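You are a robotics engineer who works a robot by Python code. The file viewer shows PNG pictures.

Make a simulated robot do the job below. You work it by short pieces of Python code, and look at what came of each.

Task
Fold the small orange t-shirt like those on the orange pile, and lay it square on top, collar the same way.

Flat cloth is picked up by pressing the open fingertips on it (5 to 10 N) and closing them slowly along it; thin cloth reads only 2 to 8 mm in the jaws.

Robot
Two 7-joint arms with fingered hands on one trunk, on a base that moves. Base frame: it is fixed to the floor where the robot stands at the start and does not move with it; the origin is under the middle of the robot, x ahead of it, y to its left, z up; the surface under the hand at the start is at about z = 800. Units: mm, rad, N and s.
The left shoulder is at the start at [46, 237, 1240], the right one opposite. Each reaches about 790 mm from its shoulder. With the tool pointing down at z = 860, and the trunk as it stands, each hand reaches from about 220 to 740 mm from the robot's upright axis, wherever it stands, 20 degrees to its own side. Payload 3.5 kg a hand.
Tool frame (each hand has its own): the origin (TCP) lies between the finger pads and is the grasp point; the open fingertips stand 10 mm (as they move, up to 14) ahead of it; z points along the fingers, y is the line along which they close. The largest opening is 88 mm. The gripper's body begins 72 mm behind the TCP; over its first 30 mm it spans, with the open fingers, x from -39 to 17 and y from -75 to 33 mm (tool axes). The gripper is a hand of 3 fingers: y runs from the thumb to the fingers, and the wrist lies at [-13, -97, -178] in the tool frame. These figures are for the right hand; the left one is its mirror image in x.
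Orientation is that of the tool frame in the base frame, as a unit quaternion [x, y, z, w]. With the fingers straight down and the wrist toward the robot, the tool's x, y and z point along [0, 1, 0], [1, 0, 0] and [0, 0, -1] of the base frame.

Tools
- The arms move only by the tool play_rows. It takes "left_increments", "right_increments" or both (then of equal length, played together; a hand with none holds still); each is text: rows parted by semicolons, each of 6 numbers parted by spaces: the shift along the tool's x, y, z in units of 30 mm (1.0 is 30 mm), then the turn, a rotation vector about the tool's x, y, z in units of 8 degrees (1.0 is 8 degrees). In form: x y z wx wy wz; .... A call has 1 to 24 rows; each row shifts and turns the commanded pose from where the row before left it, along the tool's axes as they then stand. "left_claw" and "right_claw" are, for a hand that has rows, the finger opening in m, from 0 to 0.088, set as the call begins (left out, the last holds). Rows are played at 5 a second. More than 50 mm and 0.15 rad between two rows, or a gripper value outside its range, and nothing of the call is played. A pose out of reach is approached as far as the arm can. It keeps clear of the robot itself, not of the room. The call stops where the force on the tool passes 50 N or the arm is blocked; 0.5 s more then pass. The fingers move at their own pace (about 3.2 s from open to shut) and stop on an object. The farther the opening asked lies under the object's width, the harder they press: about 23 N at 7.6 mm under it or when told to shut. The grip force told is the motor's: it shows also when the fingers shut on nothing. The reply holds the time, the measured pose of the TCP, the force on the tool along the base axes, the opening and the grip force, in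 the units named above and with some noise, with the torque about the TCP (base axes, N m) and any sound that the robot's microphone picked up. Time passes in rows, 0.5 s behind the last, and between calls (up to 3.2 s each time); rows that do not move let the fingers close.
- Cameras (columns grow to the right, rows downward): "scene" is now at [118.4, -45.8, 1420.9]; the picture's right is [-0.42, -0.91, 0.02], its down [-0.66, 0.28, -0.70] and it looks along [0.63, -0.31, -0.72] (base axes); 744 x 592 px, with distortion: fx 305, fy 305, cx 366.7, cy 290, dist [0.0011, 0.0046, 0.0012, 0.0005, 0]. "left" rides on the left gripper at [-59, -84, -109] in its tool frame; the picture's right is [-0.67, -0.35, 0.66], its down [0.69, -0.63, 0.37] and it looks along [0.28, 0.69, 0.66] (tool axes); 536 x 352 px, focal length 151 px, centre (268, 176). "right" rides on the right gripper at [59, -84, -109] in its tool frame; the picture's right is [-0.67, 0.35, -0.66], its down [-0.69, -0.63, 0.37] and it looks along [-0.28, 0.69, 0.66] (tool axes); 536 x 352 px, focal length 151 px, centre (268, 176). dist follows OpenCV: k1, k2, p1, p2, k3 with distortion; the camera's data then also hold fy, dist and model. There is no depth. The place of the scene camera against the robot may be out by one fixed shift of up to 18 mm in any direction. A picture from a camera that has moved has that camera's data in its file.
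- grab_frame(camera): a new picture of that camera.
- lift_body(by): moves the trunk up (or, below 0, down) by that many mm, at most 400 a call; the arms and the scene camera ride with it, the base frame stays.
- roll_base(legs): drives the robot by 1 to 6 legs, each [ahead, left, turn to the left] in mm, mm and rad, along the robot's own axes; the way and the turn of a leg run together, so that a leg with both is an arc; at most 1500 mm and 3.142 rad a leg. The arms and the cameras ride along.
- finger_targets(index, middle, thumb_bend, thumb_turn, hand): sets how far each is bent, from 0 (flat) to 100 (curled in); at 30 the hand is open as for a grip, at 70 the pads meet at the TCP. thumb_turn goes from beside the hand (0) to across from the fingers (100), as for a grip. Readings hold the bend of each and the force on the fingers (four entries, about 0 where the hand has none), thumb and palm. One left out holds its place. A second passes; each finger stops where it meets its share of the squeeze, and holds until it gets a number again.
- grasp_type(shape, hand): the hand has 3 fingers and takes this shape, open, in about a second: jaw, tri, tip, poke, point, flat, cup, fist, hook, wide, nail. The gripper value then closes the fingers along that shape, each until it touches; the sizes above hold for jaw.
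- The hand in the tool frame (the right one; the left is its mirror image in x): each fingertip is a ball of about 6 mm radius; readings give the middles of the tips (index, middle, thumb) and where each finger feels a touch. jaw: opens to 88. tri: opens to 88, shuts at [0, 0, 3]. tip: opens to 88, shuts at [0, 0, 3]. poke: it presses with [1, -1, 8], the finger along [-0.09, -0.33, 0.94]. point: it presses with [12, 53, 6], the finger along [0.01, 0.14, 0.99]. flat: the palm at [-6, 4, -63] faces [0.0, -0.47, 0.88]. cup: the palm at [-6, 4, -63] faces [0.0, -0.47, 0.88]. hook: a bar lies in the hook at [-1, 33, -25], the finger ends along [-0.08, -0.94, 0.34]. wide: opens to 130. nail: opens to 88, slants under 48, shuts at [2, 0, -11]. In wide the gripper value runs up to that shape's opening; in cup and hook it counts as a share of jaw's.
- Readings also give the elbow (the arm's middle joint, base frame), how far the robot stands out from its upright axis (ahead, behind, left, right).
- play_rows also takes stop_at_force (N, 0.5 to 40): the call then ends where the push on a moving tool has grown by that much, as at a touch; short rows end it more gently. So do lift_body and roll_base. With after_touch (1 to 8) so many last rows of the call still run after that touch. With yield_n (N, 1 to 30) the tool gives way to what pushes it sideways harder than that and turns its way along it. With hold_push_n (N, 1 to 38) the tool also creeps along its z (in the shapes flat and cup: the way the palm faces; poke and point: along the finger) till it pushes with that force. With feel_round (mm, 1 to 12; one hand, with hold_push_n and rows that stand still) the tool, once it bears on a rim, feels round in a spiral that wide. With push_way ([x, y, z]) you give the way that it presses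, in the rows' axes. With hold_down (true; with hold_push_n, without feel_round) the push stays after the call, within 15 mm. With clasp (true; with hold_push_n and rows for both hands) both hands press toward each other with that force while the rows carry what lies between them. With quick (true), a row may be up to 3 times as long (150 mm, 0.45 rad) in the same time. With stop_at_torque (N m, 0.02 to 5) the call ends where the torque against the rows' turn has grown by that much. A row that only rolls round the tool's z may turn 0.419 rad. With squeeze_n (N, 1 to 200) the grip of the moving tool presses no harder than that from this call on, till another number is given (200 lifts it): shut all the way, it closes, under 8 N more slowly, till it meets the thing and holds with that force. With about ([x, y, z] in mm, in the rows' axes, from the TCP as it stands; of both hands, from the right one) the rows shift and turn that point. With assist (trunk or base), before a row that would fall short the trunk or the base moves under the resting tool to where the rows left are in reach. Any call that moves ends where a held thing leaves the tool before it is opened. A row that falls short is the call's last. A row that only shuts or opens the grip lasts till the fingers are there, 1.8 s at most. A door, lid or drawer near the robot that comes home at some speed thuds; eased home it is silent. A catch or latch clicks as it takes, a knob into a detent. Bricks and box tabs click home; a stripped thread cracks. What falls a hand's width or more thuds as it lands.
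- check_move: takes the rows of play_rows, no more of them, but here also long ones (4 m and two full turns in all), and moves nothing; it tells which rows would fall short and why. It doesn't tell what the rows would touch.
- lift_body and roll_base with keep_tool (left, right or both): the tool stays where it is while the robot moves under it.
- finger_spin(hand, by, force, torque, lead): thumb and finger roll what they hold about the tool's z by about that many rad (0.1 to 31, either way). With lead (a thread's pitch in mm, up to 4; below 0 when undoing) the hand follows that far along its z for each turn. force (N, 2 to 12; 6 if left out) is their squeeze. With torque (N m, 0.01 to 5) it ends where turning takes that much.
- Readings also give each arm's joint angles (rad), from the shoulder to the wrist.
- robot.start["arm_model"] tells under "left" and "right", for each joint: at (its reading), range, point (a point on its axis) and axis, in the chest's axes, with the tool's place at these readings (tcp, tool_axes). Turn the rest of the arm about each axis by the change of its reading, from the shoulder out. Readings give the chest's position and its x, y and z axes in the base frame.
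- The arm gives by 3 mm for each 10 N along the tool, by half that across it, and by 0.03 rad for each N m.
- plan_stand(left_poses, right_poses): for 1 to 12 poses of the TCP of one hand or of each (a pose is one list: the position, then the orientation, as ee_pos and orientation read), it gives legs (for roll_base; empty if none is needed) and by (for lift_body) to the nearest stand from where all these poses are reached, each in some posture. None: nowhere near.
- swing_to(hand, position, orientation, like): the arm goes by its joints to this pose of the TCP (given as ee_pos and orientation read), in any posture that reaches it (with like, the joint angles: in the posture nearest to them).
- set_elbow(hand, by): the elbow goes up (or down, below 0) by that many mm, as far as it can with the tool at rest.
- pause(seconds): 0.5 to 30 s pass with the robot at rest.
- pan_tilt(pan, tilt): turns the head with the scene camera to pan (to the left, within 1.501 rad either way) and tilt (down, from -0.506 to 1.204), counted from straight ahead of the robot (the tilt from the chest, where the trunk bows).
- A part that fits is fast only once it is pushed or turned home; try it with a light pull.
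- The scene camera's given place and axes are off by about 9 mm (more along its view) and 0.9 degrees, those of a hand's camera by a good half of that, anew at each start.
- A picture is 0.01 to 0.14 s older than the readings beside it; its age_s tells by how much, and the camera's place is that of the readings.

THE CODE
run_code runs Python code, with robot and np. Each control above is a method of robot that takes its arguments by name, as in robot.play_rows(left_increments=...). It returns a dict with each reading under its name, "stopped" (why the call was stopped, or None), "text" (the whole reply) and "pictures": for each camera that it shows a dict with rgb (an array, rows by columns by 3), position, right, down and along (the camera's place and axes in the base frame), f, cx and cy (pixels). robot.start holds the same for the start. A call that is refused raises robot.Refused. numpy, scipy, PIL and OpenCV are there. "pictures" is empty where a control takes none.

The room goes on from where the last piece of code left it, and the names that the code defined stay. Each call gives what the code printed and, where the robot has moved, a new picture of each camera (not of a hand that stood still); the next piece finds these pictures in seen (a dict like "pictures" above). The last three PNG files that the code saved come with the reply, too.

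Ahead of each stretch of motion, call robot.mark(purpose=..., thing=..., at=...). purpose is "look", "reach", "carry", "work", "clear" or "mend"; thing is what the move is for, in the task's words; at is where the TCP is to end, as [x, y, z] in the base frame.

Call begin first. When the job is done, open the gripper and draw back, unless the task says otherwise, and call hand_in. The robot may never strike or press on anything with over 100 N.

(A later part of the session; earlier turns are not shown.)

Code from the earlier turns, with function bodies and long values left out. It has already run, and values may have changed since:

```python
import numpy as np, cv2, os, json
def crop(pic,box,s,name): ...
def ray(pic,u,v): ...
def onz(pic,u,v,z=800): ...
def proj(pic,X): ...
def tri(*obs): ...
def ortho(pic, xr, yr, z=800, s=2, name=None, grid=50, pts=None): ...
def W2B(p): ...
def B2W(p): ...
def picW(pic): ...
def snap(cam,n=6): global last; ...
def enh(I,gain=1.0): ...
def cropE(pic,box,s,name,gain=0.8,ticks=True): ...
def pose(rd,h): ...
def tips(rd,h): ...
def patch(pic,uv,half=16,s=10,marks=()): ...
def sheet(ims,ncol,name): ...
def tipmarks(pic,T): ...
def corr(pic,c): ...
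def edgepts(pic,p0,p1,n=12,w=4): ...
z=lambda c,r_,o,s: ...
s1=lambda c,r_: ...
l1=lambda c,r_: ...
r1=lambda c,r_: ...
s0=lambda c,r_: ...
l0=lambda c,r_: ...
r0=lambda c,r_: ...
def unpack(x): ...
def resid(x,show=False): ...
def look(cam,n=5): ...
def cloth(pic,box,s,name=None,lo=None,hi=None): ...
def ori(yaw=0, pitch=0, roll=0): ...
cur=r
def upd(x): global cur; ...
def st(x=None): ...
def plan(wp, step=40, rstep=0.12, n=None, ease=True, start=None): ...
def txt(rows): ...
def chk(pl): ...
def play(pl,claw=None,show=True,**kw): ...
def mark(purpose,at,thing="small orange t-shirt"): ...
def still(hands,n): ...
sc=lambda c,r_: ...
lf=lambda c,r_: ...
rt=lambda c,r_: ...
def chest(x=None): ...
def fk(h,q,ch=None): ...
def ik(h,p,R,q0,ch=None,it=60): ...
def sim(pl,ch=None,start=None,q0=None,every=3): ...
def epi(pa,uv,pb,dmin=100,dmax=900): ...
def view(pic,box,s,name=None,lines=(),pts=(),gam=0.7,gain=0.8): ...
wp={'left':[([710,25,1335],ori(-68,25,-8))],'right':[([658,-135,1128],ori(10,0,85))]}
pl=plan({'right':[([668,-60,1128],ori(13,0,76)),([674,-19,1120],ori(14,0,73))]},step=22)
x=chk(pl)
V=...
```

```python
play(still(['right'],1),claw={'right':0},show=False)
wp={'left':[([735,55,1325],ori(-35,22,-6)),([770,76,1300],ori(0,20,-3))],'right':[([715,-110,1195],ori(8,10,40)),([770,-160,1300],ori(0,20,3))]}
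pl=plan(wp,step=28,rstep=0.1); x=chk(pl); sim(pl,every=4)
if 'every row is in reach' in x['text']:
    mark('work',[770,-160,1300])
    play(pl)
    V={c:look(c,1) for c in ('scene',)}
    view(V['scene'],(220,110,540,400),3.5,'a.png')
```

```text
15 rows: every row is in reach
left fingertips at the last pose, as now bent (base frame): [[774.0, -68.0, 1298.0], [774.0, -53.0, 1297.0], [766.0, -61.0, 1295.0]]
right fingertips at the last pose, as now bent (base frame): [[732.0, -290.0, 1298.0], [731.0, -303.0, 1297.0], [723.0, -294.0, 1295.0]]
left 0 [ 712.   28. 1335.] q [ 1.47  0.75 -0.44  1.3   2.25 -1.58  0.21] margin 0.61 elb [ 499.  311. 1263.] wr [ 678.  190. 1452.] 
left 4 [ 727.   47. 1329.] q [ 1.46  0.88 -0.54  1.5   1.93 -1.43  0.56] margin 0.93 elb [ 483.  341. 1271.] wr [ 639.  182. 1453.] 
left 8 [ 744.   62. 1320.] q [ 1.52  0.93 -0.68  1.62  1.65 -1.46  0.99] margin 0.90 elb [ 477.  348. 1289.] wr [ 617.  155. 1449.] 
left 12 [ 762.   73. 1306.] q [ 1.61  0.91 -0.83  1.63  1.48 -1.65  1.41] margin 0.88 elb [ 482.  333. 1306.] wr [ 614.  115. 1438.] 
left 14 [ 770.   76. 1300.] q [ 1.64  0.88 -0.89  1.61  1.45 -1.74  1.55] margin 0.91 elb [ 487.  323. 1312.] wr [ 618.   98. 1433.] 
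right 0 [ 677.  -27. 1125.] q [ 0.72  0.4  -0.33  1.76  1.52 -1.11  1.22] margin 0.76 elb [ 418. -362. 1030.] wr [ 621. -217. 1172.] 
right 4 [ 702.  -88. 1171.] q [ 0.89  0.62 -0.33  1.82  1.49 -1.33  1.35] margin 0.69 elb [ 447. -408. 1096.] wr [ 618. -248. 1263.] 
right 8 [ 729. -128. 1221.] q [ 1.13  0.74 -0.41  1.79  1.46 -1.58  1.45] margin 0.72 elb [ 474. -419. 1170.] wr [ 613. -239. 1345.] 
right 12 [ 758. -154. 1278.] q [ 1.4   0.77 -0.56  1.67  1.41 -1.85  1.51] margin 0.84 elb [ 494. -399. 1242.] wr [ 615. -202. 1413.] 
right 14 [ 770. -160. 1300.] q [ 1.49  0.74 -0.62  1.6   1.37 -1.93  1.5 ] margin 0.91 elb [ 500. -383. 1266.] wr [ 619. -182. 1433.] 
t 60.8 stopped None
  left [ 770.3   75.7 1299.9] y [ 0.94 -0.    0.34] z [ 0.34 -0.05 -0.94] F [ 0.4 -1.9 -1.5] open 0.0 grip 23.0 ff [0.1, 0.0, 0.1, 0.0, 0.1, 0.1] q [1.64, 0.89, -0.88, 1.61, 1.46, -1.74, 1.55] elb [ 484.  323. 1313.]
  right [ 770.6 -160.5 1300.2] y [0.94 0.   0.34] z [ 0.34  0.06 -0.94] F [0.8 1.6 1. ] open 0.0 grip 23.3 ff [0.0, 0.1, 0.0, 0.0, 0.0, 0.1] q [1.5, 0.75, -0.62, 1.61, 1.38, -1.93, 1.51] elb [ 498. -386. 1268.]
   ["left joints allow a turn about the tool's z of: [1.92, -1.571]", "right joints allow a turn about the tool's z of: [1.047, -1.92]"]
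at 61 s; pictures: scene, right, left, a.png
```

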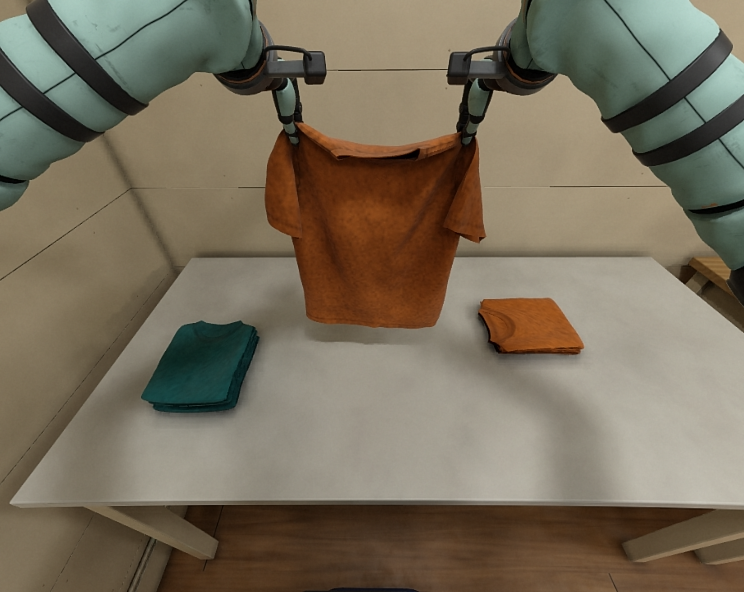

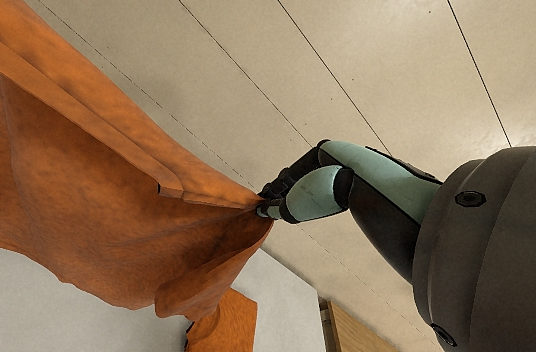

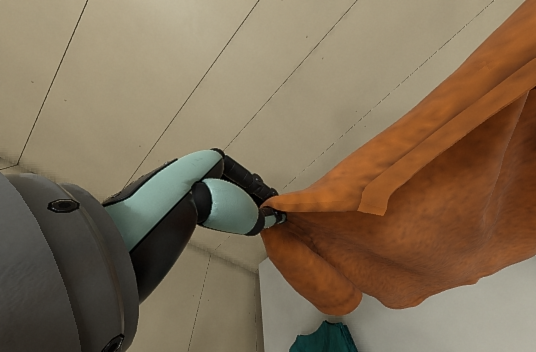

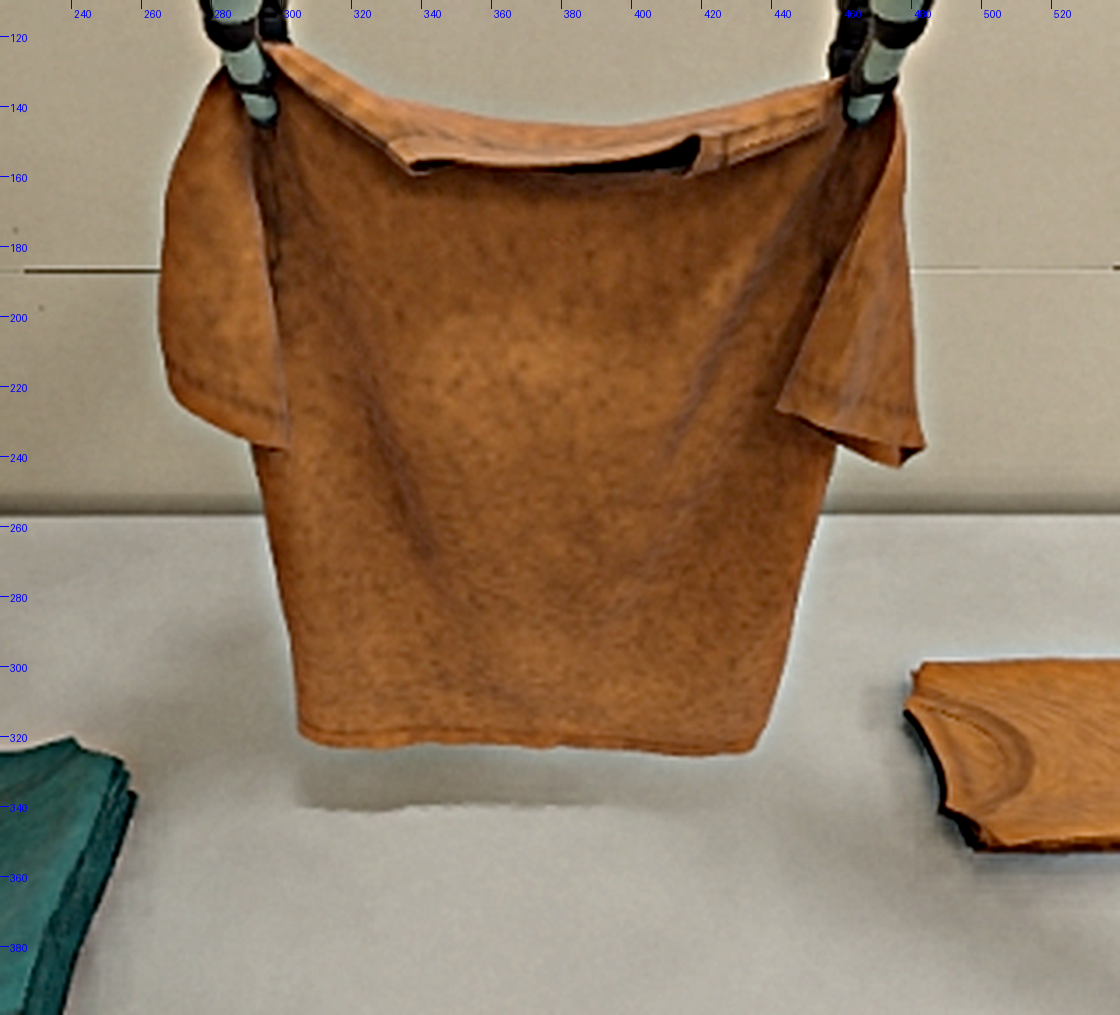

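```python
V={c:look(c,3) for c in ('scene','left','right')}
def ona(pic,u,v,a):
    o,d=ray(pic,u,v); return (o+d*(a-o[0])/d[0]).round(1)
for uv in [(304,320),(436,322),(370,322),(292,238),(458,238)]: print(uv,ona(V['scene'],*uv,775))
print('HPS L',tri((V['scene'],337,159),(V['left'],384,214)))
print('HPS R',tri((V['scene'],419,150),(V['right'],160,190)))
view(V['left'],(240,0,536,352),3,'a.png',pts=proj(V['left'],np.array([ona(V['scene'],304,320,775),ona(V['scene'],436,322,775)])))
view(V['right'],(0,0,296,352),3,'b.png',pts=proj(V['right'],np.array([ona(V['scene'],304,320,775),ona(V['scene'],436,322,775)])))
print(cur['text'])
```

```text
(304, 320) [775.  120.1 911.6]
(436, 322) [ 775.  -180.9  904.5]
(370, 322) [775.  -30.2 904.6]
(292, 238) [ 775.   110.6 1129.2]
(458, 238) [ 775.  -187.8 1128.2]
HPS L (array([ 717. ,   14. , 1286.4]), [0.0, 0.0])
HPS R (array([ 717.3,  -93.3, 1296.6]), [1.0, 1.0])
time_s: 60.8
left_ee_pos: [771.5, -61.9, 1299.9]
left_orientation: [0.759, 0.627, 0.091, 0.149]
left_wrist_force: [0.1, -1.9, -1.5]
left_moment: [0.19, -0.26, -0.01]
left_opening: 0.0
left_finger_force: 23.0
left_shape: jaw
left_bend: [70.0, 72.0, 70.0, 100.0]
left_finger forces: [0.1, 0.0, 0.1, 0.0, 0.1, 0.1]
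left_fingertips: [[-6.3, 2.6, 3.8], [9.4, -1.0, 3.5], [0.0, -8.0, 2.6]]
left_joint angles: [1.642, 0.887, -0.885, 1.614, 1.459, -1.74, 1.553]
left_elbow: [534.0, 232.0, 1313.0]
right_ee_pos: [730.0, -294.4, 1300.2]
right_orientation: [0.751, 0.636, 0.134, 0.116]
right_wrist_force: [1.1, 1.4, 1.0]
right_moment: [0.03, 0.39, -0.27]
right_opening: 0.0
right_finger_force: 23.3
right_shape: jaw
right_bend: [71.0, 71.0, 70.0, 100.0]
right_finger forces: [0.0, 0.1, 0.0, 0.0, 0.0, 0.1]
right_fingertips: [[5.0, 0.1, 3.5], [-8.2, 0.8, 4.0], [-1.4, -7.3, 2.9]]
right_joint angles: [1.503, 0.749, -0.621, 1.606, 1.384, -1.934, 1.51]
right_elbow: [422.0, -468.0, 1268.0]
left joints allow a turn about the tool's z of: [1.92, -1.571]
right joints allow a turn about the tool's z of: [1.047, -1.92]
trunk travel left (down, up): [-307.0, 148.0]
robot x, y, heading: [161.0, -64.3, -0.182]
stands out: [630.0, 260.0, 440.0, 420.0]
chest position: [151.3, -68.9, 1231.1]
chest axes: [[0.9818, -0.179, -0.0632], [0.1794, 0.9838, 0.0], [0.0621, -0.0113, 0.998]]
head pan, tilt: [0.0, 0.681]
at 63 s; pictures: a.png, b.png
```

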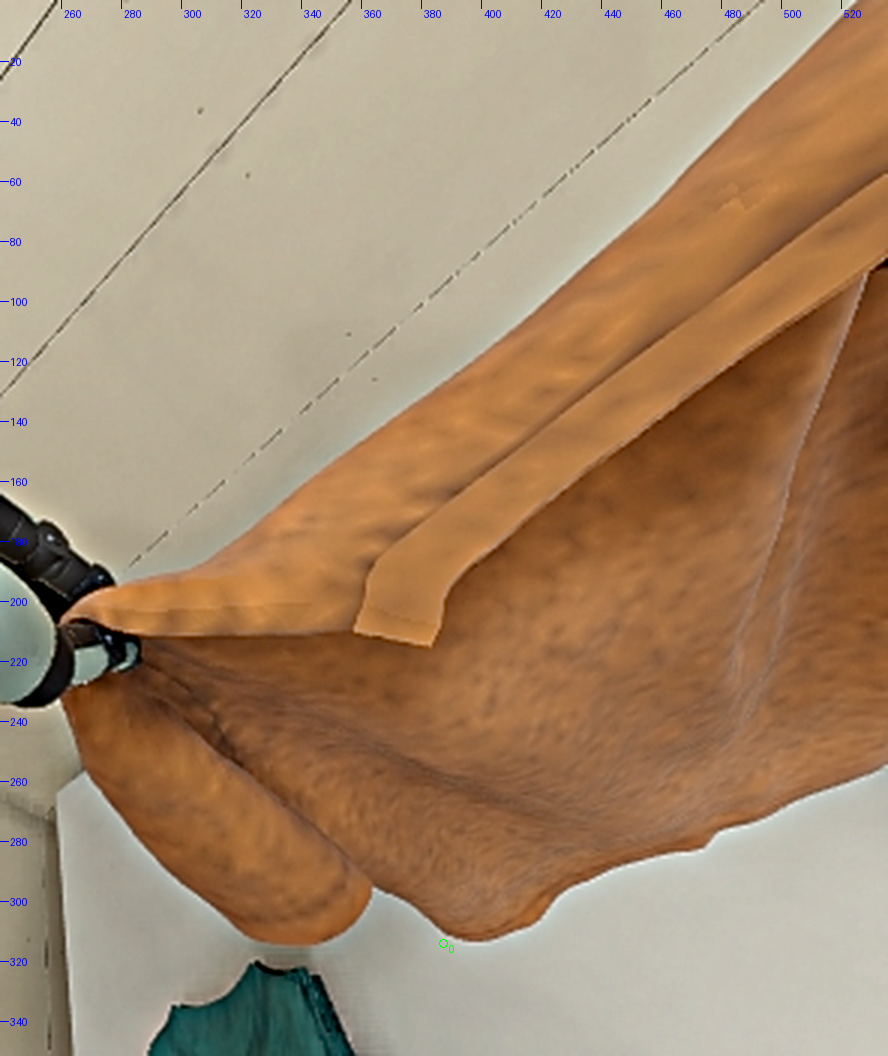

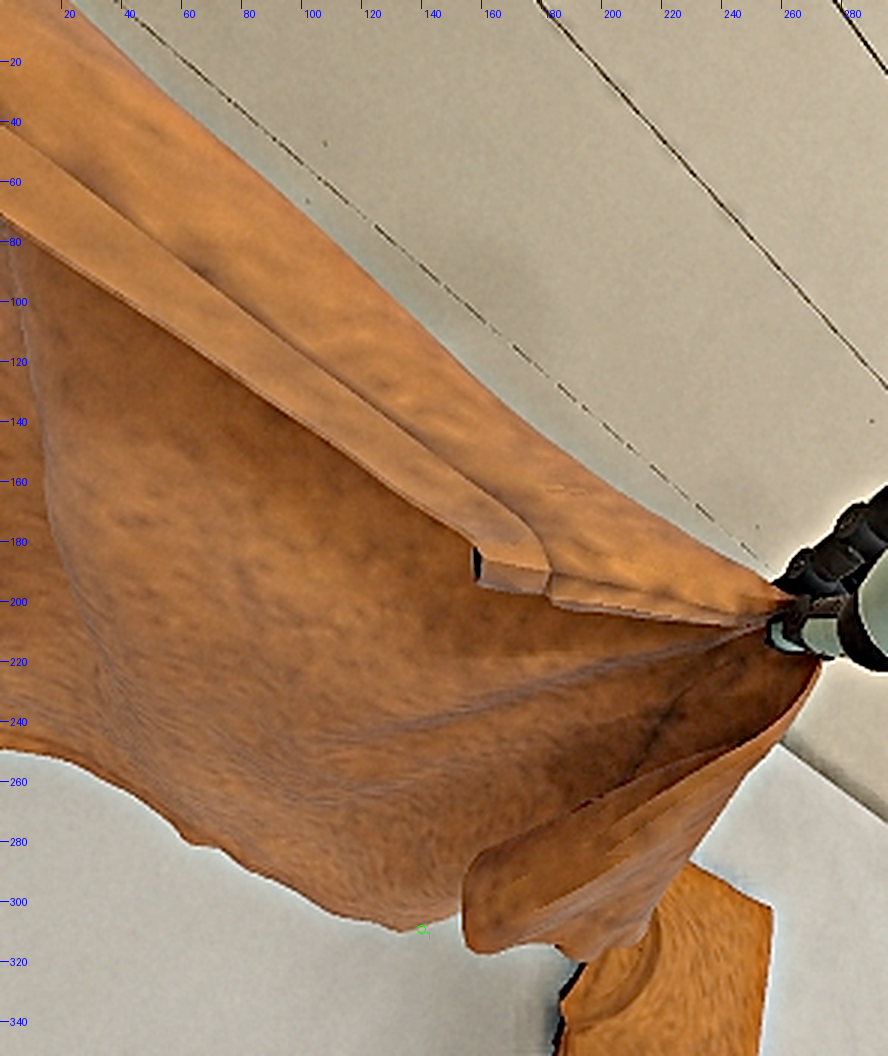

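```python
def pair(a,zz,pitch,yaw,bc=-43,half=119):
    return ([a,bc+half,zz],ori(-yaw,pitch,0)),([a,bc-half,zz],ori(yaw,pitch,0))
def pairs(L): 
    x=[pair(*l) for l in L]; return {'left':[p[0] for p in x],'right':[p[1] for p in x]}
path=[(860,1275,30,5),(925,1225,38,8),(890,1165,38,12),(770,1045,36,18),(640,940,35,22),(565,905,35,25)]
pl=plan(pairs(path),step=26); x=chk(pl); sim(pl,every=4)
pl2=plan(pairs(path+[(515,880,35,25),(520,825,35,25)]),step=26); x=chk(pl2)
```

```text
27 rows: every row is in reach
left fingertips at the last pose, as now bent (base frame): [[571.0, -33.0, 903.0], [576.0, -19.0, 902.0], [567.0, -23.0, 898.0]]
right fingertips at the last pose, as now bent (base frame): [[527.0, -255.0, 903.0], [531.0, -267.0, 903.0], [523.0, -262.0, 899.0]]
left 0 [ 784.   76. 1298.] q [ 1.63  0.86 -0.88  1.57  1.4  -1.69  1.5 ] margin 0.95 elb [ 490.  318. 1306.] wr [ 629.   99. 1428.] 
left 4 [ 882.   76. 1265.] q [ 1.54  0.72 -0.91  1.26  0.99 -1.2   1.17] margin 1.12 elb [ 507.  289. 1268.] wr [ 707.  106. 1364.] 
left 8 [ 908.   76. 1189.] q [ 1.38  0.69 -0.94  1.22  0.7  -0.86  1.15] margin 1.09 elb [ 504.  295. 1217.] wr [ 727.  122. 1269.] 
left 12 [ 841.   76. 1109.] q [ 1.13  0.79 -0.91  1.58  0.53 -0.9   1.3 ] margin 0.93 elb [ 471.  344. 1162.] wr [ 665.  135. 1193.] 
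left 16 [ 765.   76. 1040.] q [ 0.89  0.86 -0.9   1.85  0.35 -0.94  1.4 ] margin 0.66 elb [ 427.  378. 1116.] wr [ 595.  145. 1127.] 
left 20 [687.  76. 972.] q [ 0.63  0.88 -0.92  2.04  0.11 -0.94  1.47] margin 0.48 elb [ 372.  398. 1070.] wr [ 521.  152. 1061.] 
left 24 [601.  76. 920.] q [ 0.37  0.9  -0.95  2.18 -0.17 -0.91  1.53] margin 0.34 elb [ 306.  413. 1040.] wr [ 440.  160. 1010.] 
left 26 [565.  76. 905.] q [ 0.27  0.91 -0.97  2.23 -0.29 -0.89  1.54] margin 0.29 elb [ 279.  419. 1034.] wr [406. 164. 995.] 
right 0 [ 784. -161. 1299.] q [ 1.49  0.73 -0.62  1.56  1.31 -1.86  1.44] margin 0.95 elb [ 502. -382. 1262.] wr [ 629. -185. 1428.] 
right 4 [ 882. -162. 1265.] q [ 1.44  0.63 -0.67  1.25  0.91 -1.29  1.06] margin 1.03 elb [ 510. -357. 1236.] wr [ 707. -193. 1364.] 
right 8 [ 908. -162. 1189.] q [ 1.28  0.61 -0.72  1.22  0.67 -0.91  0.98] margin 1.01 elb [ 502. -366. 1188.] wr [ 727. -208. 1269.] 
right 12 [ 841. -162. 1109.] q [ 1.01  0.7  -0.71  1.57  0.55 -0.94  1.09] margin 0.94 elb [ 462. -413. 1126.] wr [ 666. -221. 1193.] 
right 16 [ 765. -162. 1040.] q [ 0.76  0.76 -0.71  1.85  0.41 -0.95  1.16] margin 0.67 elb [ 410. -445. 1077.] wr [ 595. -231. 1127.] 
right 20 [ 687. -162.  972.] q [ 0.49  0.77 -0.72  2.03  0.19 -0.9   1.21] margin 0.48 elb [ 345. -463. 1034.] wr [ 521. -238. 1062.] 
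right 24 [ 601. -162.  920.] q [ 0.21  0.78 -0.75  2.17 -0.08 -0.81  1.22] margin 0.34 elb [ 267. -476. 1009.] wr [ 440. -246. 1010.] 
right 26 [ 565. -162.  905.] q [ 0.1   0.79 -0.76  2.22 -0.19 -0.76  1.23] margin 0.30 elb [ 234. -480. 1006.] wr [ 406. -250.  995.] 
31 rows: every row is in reach
left fingertips at the last pose, as now bent (base frame): [[526.0, -25.0, 823.0], [532.0, -11.0, 822.0], [523.0, -15.0, 818.0]]
right fingertips at the last pose, as now bent (base frame): [[482.0, -248.0, 823.0], [487.0, -260.0, 823.0], [478.0, -255.0, 819.0]]
at 63 s; pictures: scene
```

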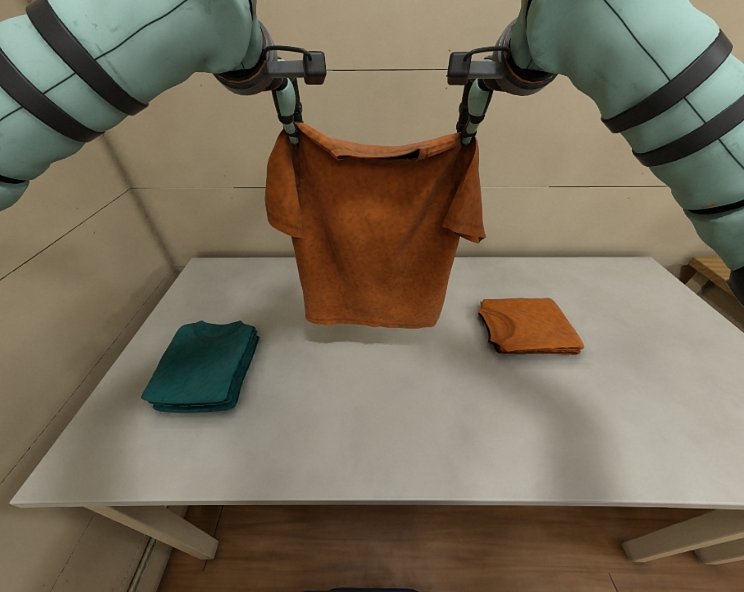

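```python
path=[(870,1275,30,5),(945,1225,38,8),(910,1165,38,12),(770,1055,36,18),(625,965,35,25)]
pl=plan(pairs(path),step=30); x=chk(pl)
if 'every row is in reach' in x['text']:
    mark('carry',[520,-43,825])
    play(pl)
    V={c:look(c,2) for c in ('scene','left','right')}
    view(V['scene'],(220,250,540,450),4,'a.png')
```

```text
22 rows: every row is in reach
left fingertips at the last pose, as now bent (base frame): [[629.0, -44.0, 964.0], [635.0, -29.0, 962.0], [625.0, -34.0, 959.0]]
right fingertips at the last pose, as now bent (base frame): [[586.0, -265.0, 963.0], [590.0, -278.0, 963.0], [582.0, -273.0, 959.0]]
t 68.0 stopped None
  left [624.4  75.7 965. ] y [ 0.74 -0.34  0.58] z [ 0.52 -0.24 -0.82] F [ 0.5 -2.   0.2] open 0.0 grip 23.4 ff [0.0, 0.1, 0.0, 0.0, 0.0, 0.1] q [0.48, 0.94, -0.89, 2.22, 0.05, -0.93, 1.44] elb [ 329.  418. 1063.]
  right [ 623.3 -162.3  964.6] y [0.74 0.35 0.57] z [ 0.52  0.24 -0.82] F [2.8 0.2 1.9] open 0.0 grip 23.4 ff [0.1, 0.0, 0.1, 0.0, 0.0, 0.0] q [0.34, 0.84, -0.72, 2.22, 0.16, -0.89, 1.18] elb [ 302. -486. 1031.]
   ["left joints allow a turn about the tool's z of: [4.189, -1.396]", "right joints allow a turn about the tool's z of: [1.222, -4.189]"]
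at 69 s; pictures: scene, right, left, a.png
```

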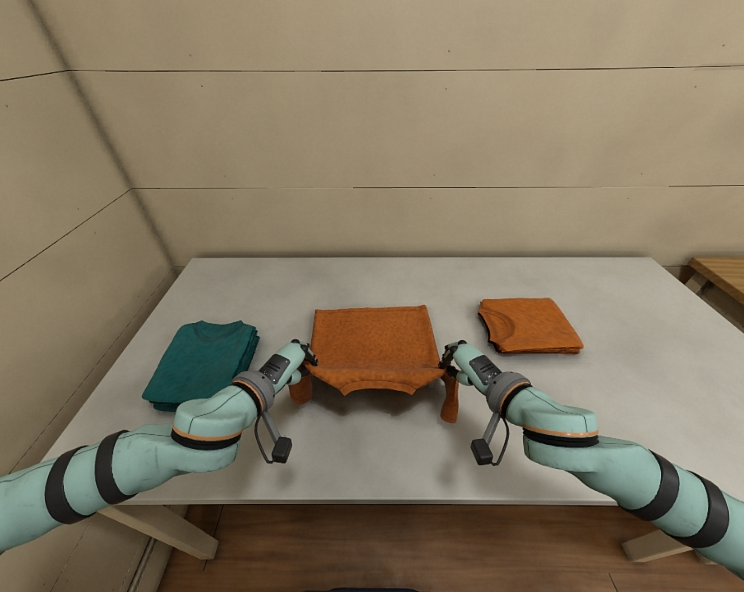

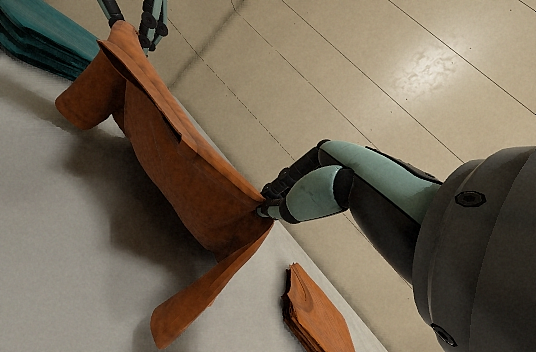

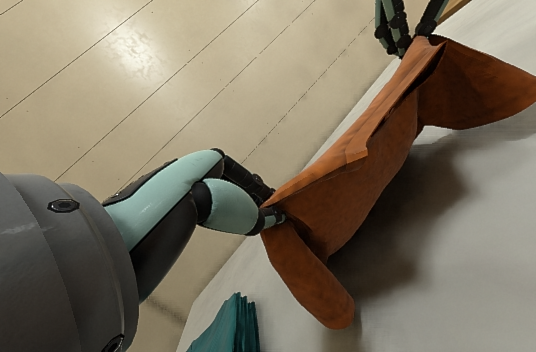

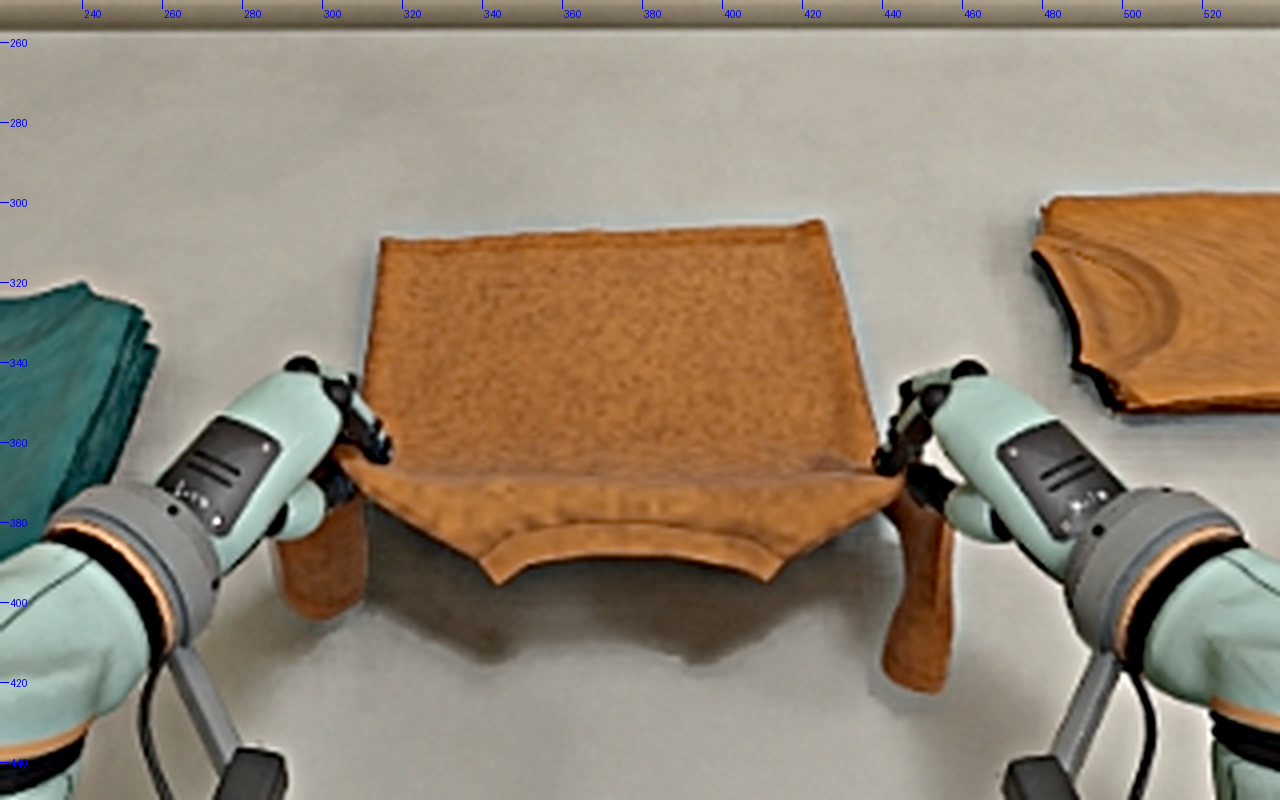

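```python
print('hem L',onz(V['scene'],315,309,803).round(),'hem R',onz(V['scene'],425,304.5,803).round())
print('R sleeve tip',tri((V['scene'],447,421),(V['right'],157,349)),tri((V['scene'],447,421),(V['left'],535,92)))
print('L sleeve tip',tri((V['scene'],300,403),(V['left'],340,328),(V['right'],57,103)))
print('HPS L',tri((V['scene'],344,395),(V['left'],366,156),(V['right'],98,42)))
view(V['right'],(30,0,300,352),3,'a.png',gam=.6); view(V['left'],(240,0,536,352),3,'b.png',gam=.6)
```

```text
hem L [917. 127. 803.] hem R [ 934. -191.  803.]
R sleeve tip (array([ 604.9, -197.5,  785.9]), [5.7, 5.7]) (array([ 576.8, -177.5,  845.7]), [3.9, 3.9])
L sleeve tip (array([621.3, 119.7, 831. ]), [5.8, 5.4, 2.0])
HPS L (array([567.4,  13.5, 958. ]), [3.5, 1.0, 2.7])
at 69 s; pictures: a.png, b.png
```

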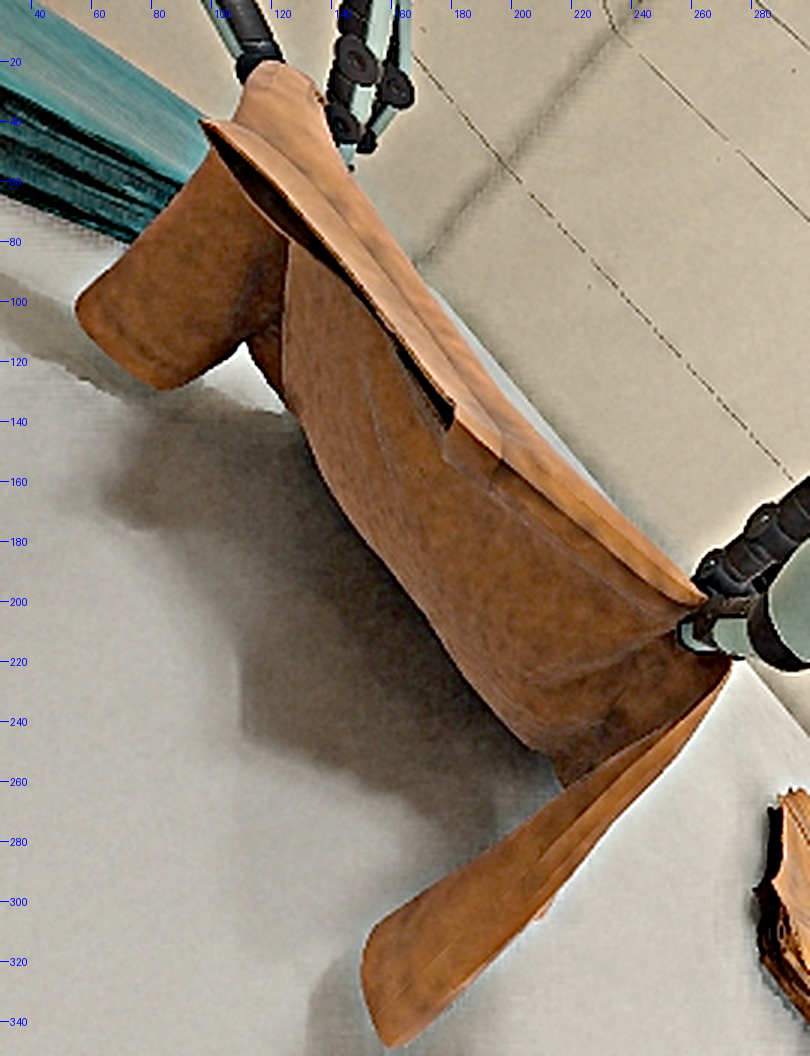

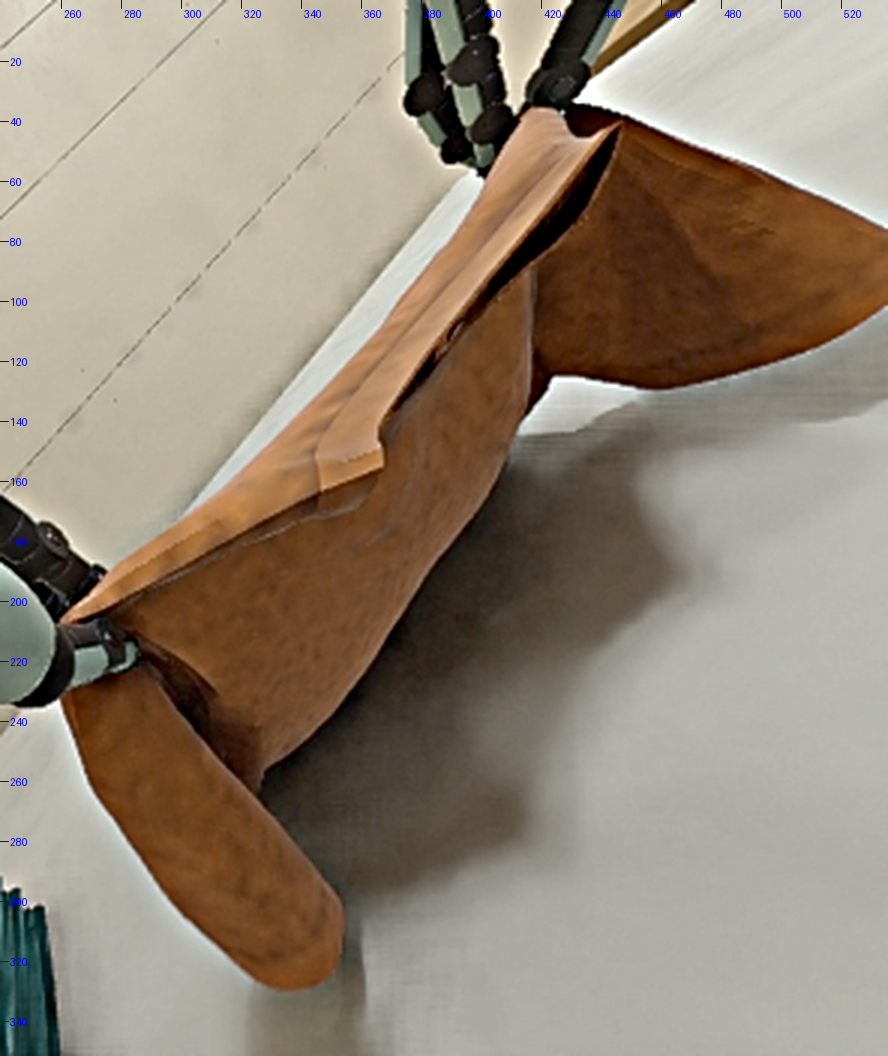

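```python
path=[(606,930,35,25,-43,119),(585,900,35,28,-40,96),(562,868,35,30,-38,82)]
pl=plan(pairs(path),step=16); x=chk(pl)
if 'every row is in reach' in x['text']:
    play(pl)
    V={c:look(c,2) for c in ('scene','left','right')}
    view(V['scene'],(220,280,540,500),4,'a.png')
```

```text
9 rows: every row is in reach
left fingertips at the last pose, as now bent (base frame): [[562.0, -63.0, 866.0], [569.0, -49.0, 865.0], [559.0, -54.0, 862.0]]
right fingertips at the last pose, as now bent (base frame): [[533.0, -213.0, 867.0], [539.0, -225.0, 866.0], [530.0, -221.0, 863.0]]
t 71.6 stopped None
  left [562.5  44.2 867.9] y [ 0.71 -0.41  0.57] z [ 0.5  -0.29 -0.82] F [ 0.7 -0.6  0.2] open 0.0 grip 22.9 ff [0.0, 0.0, 0.0, 0.1, 0.1, 0.1] q [0.25, 0.79, -0.99, 2.09, -0.4, -0.72, 1.47] elb [ 273.  393. 1009.]
  right [ 563.3 -120.5  869. ] y [0.71 0.4  0.57] z [ 0.49  0.29 -0.82] F [2.9 2.  1.4] open 0.0 grip 22.7 ff [0.1, 0.1, 0.0, 0.0, 0.1, 0.1] q [0.13, 0.67, -0.83, 2.08, -0.26, -0.64, 1.16] elb [ 240. -451.  983.]
   ["left joints allow a turn about the tool's z of: [3.491, -1.396]", "right joints allow a turn about the tool's z of: [1.047, -3.491]"]
at 72 s; pictures: scene, right, left, a.png
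```

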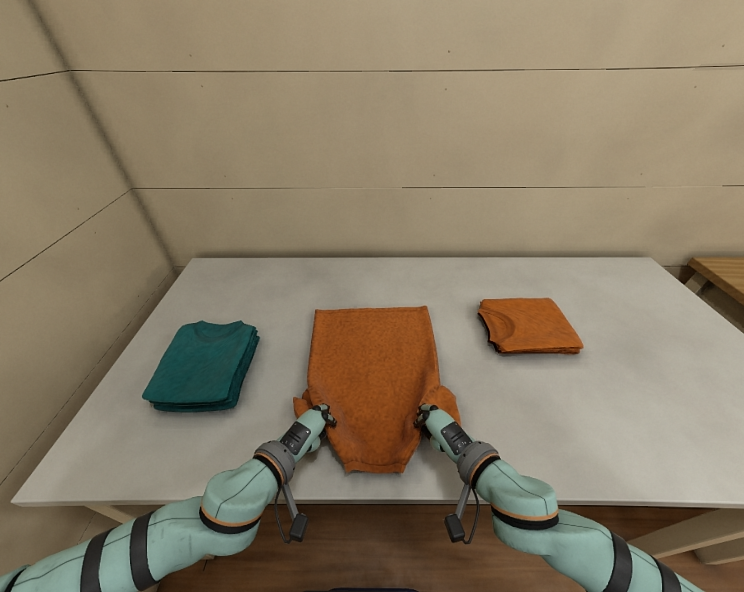

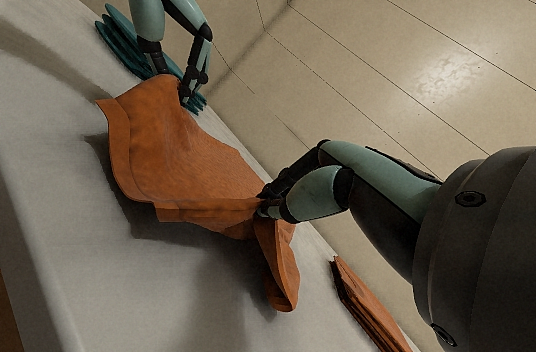

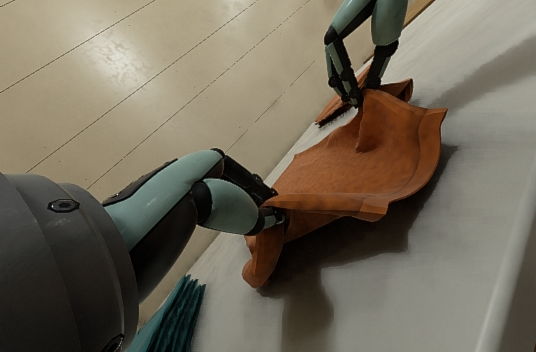

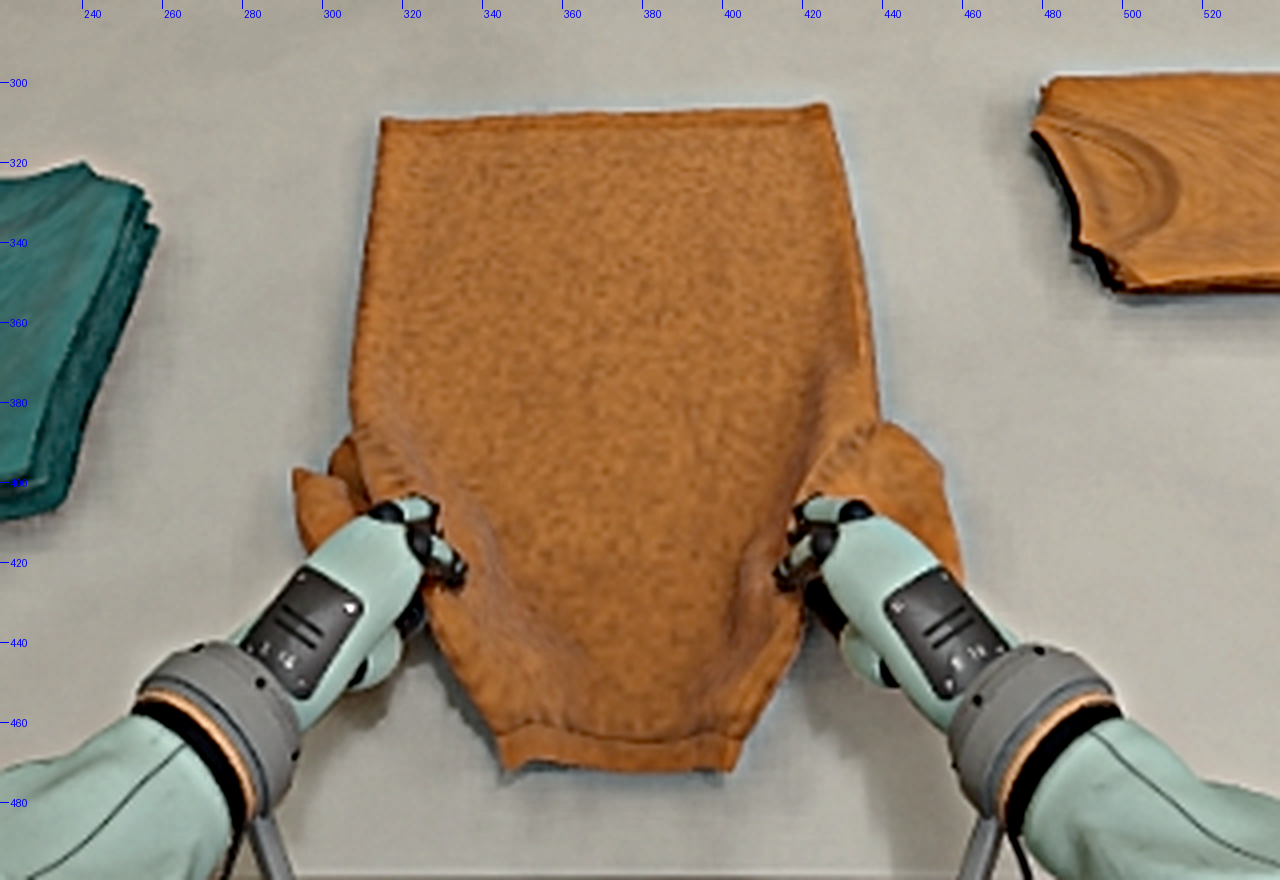

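```python
path=[(545,842,35,30,-36,86),(530,828,35,28,-35,104),(524,826,35,25,-34,121)]
pl=plan(pairs(path),step=14); x=chk(pl)
if 'every row is in reach' in x['text']:
    play(pl)
    V={c:look(c,2) for c in ('scene','left','right')}
    view(V['scene'],(220,280,540,530),4,'a.png')
    view(V['right'],(30,0,400,352),3,'b.png',gam=.6); view(V['left'],(140,0,536,352),3,'c.png',gam=.6)
```

```text
7 rows: every row is in reach
left fingertips at the last pose, as now bent (base frame): [[531.0, -13.0, 825.0], [538.0, 0.0, 823.0], [528.0, -5.0, 820.0]]
right fingertips at the last pose, as now bent (base frame): [[488.0, -240.0, 823.0], [494.0, -253.0, 823.0], [485.0, -248.0, 819.0]]
t 74.4 stopped None
  left [524.1  86.7 826.4] y [ 0.74 -0.35  0.58] z [ 0.52 -0.24 -0.82] F [ 0.9 -1.9 -1.7] open 0.0 grip 23.1 ff [0.1, 0.0, 0.0, 0.1, 0.0, 0.0] q [0.01, 0.79, -0.9, 2.05, -0.73, -0.63, 1.61] elb [ 204.  397. 1002.]
  right [ 523.7 -155.   826.5] y [0.74 0.35 0.58] z [ 0.52  0.24 -0.82] F [2.  1.1 1.3] open 0.0 grip 22.9 ff [0.0, 0.1, 0.0, 0.0, 0.1, 0.1] q [-0.13, 0.61, -0.72, 2.03, -0.57, -0.47, 1.19] elb [ 160. -439.  973.]
   ["left joints allow a turn about the tool's z of: [2.443, -1.222]", "right joints allow a turn about the tool's z of: [0.873, -2.443]"]
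at 75 s; pictures: scene, right, left, a.png, b.png, c.png
```

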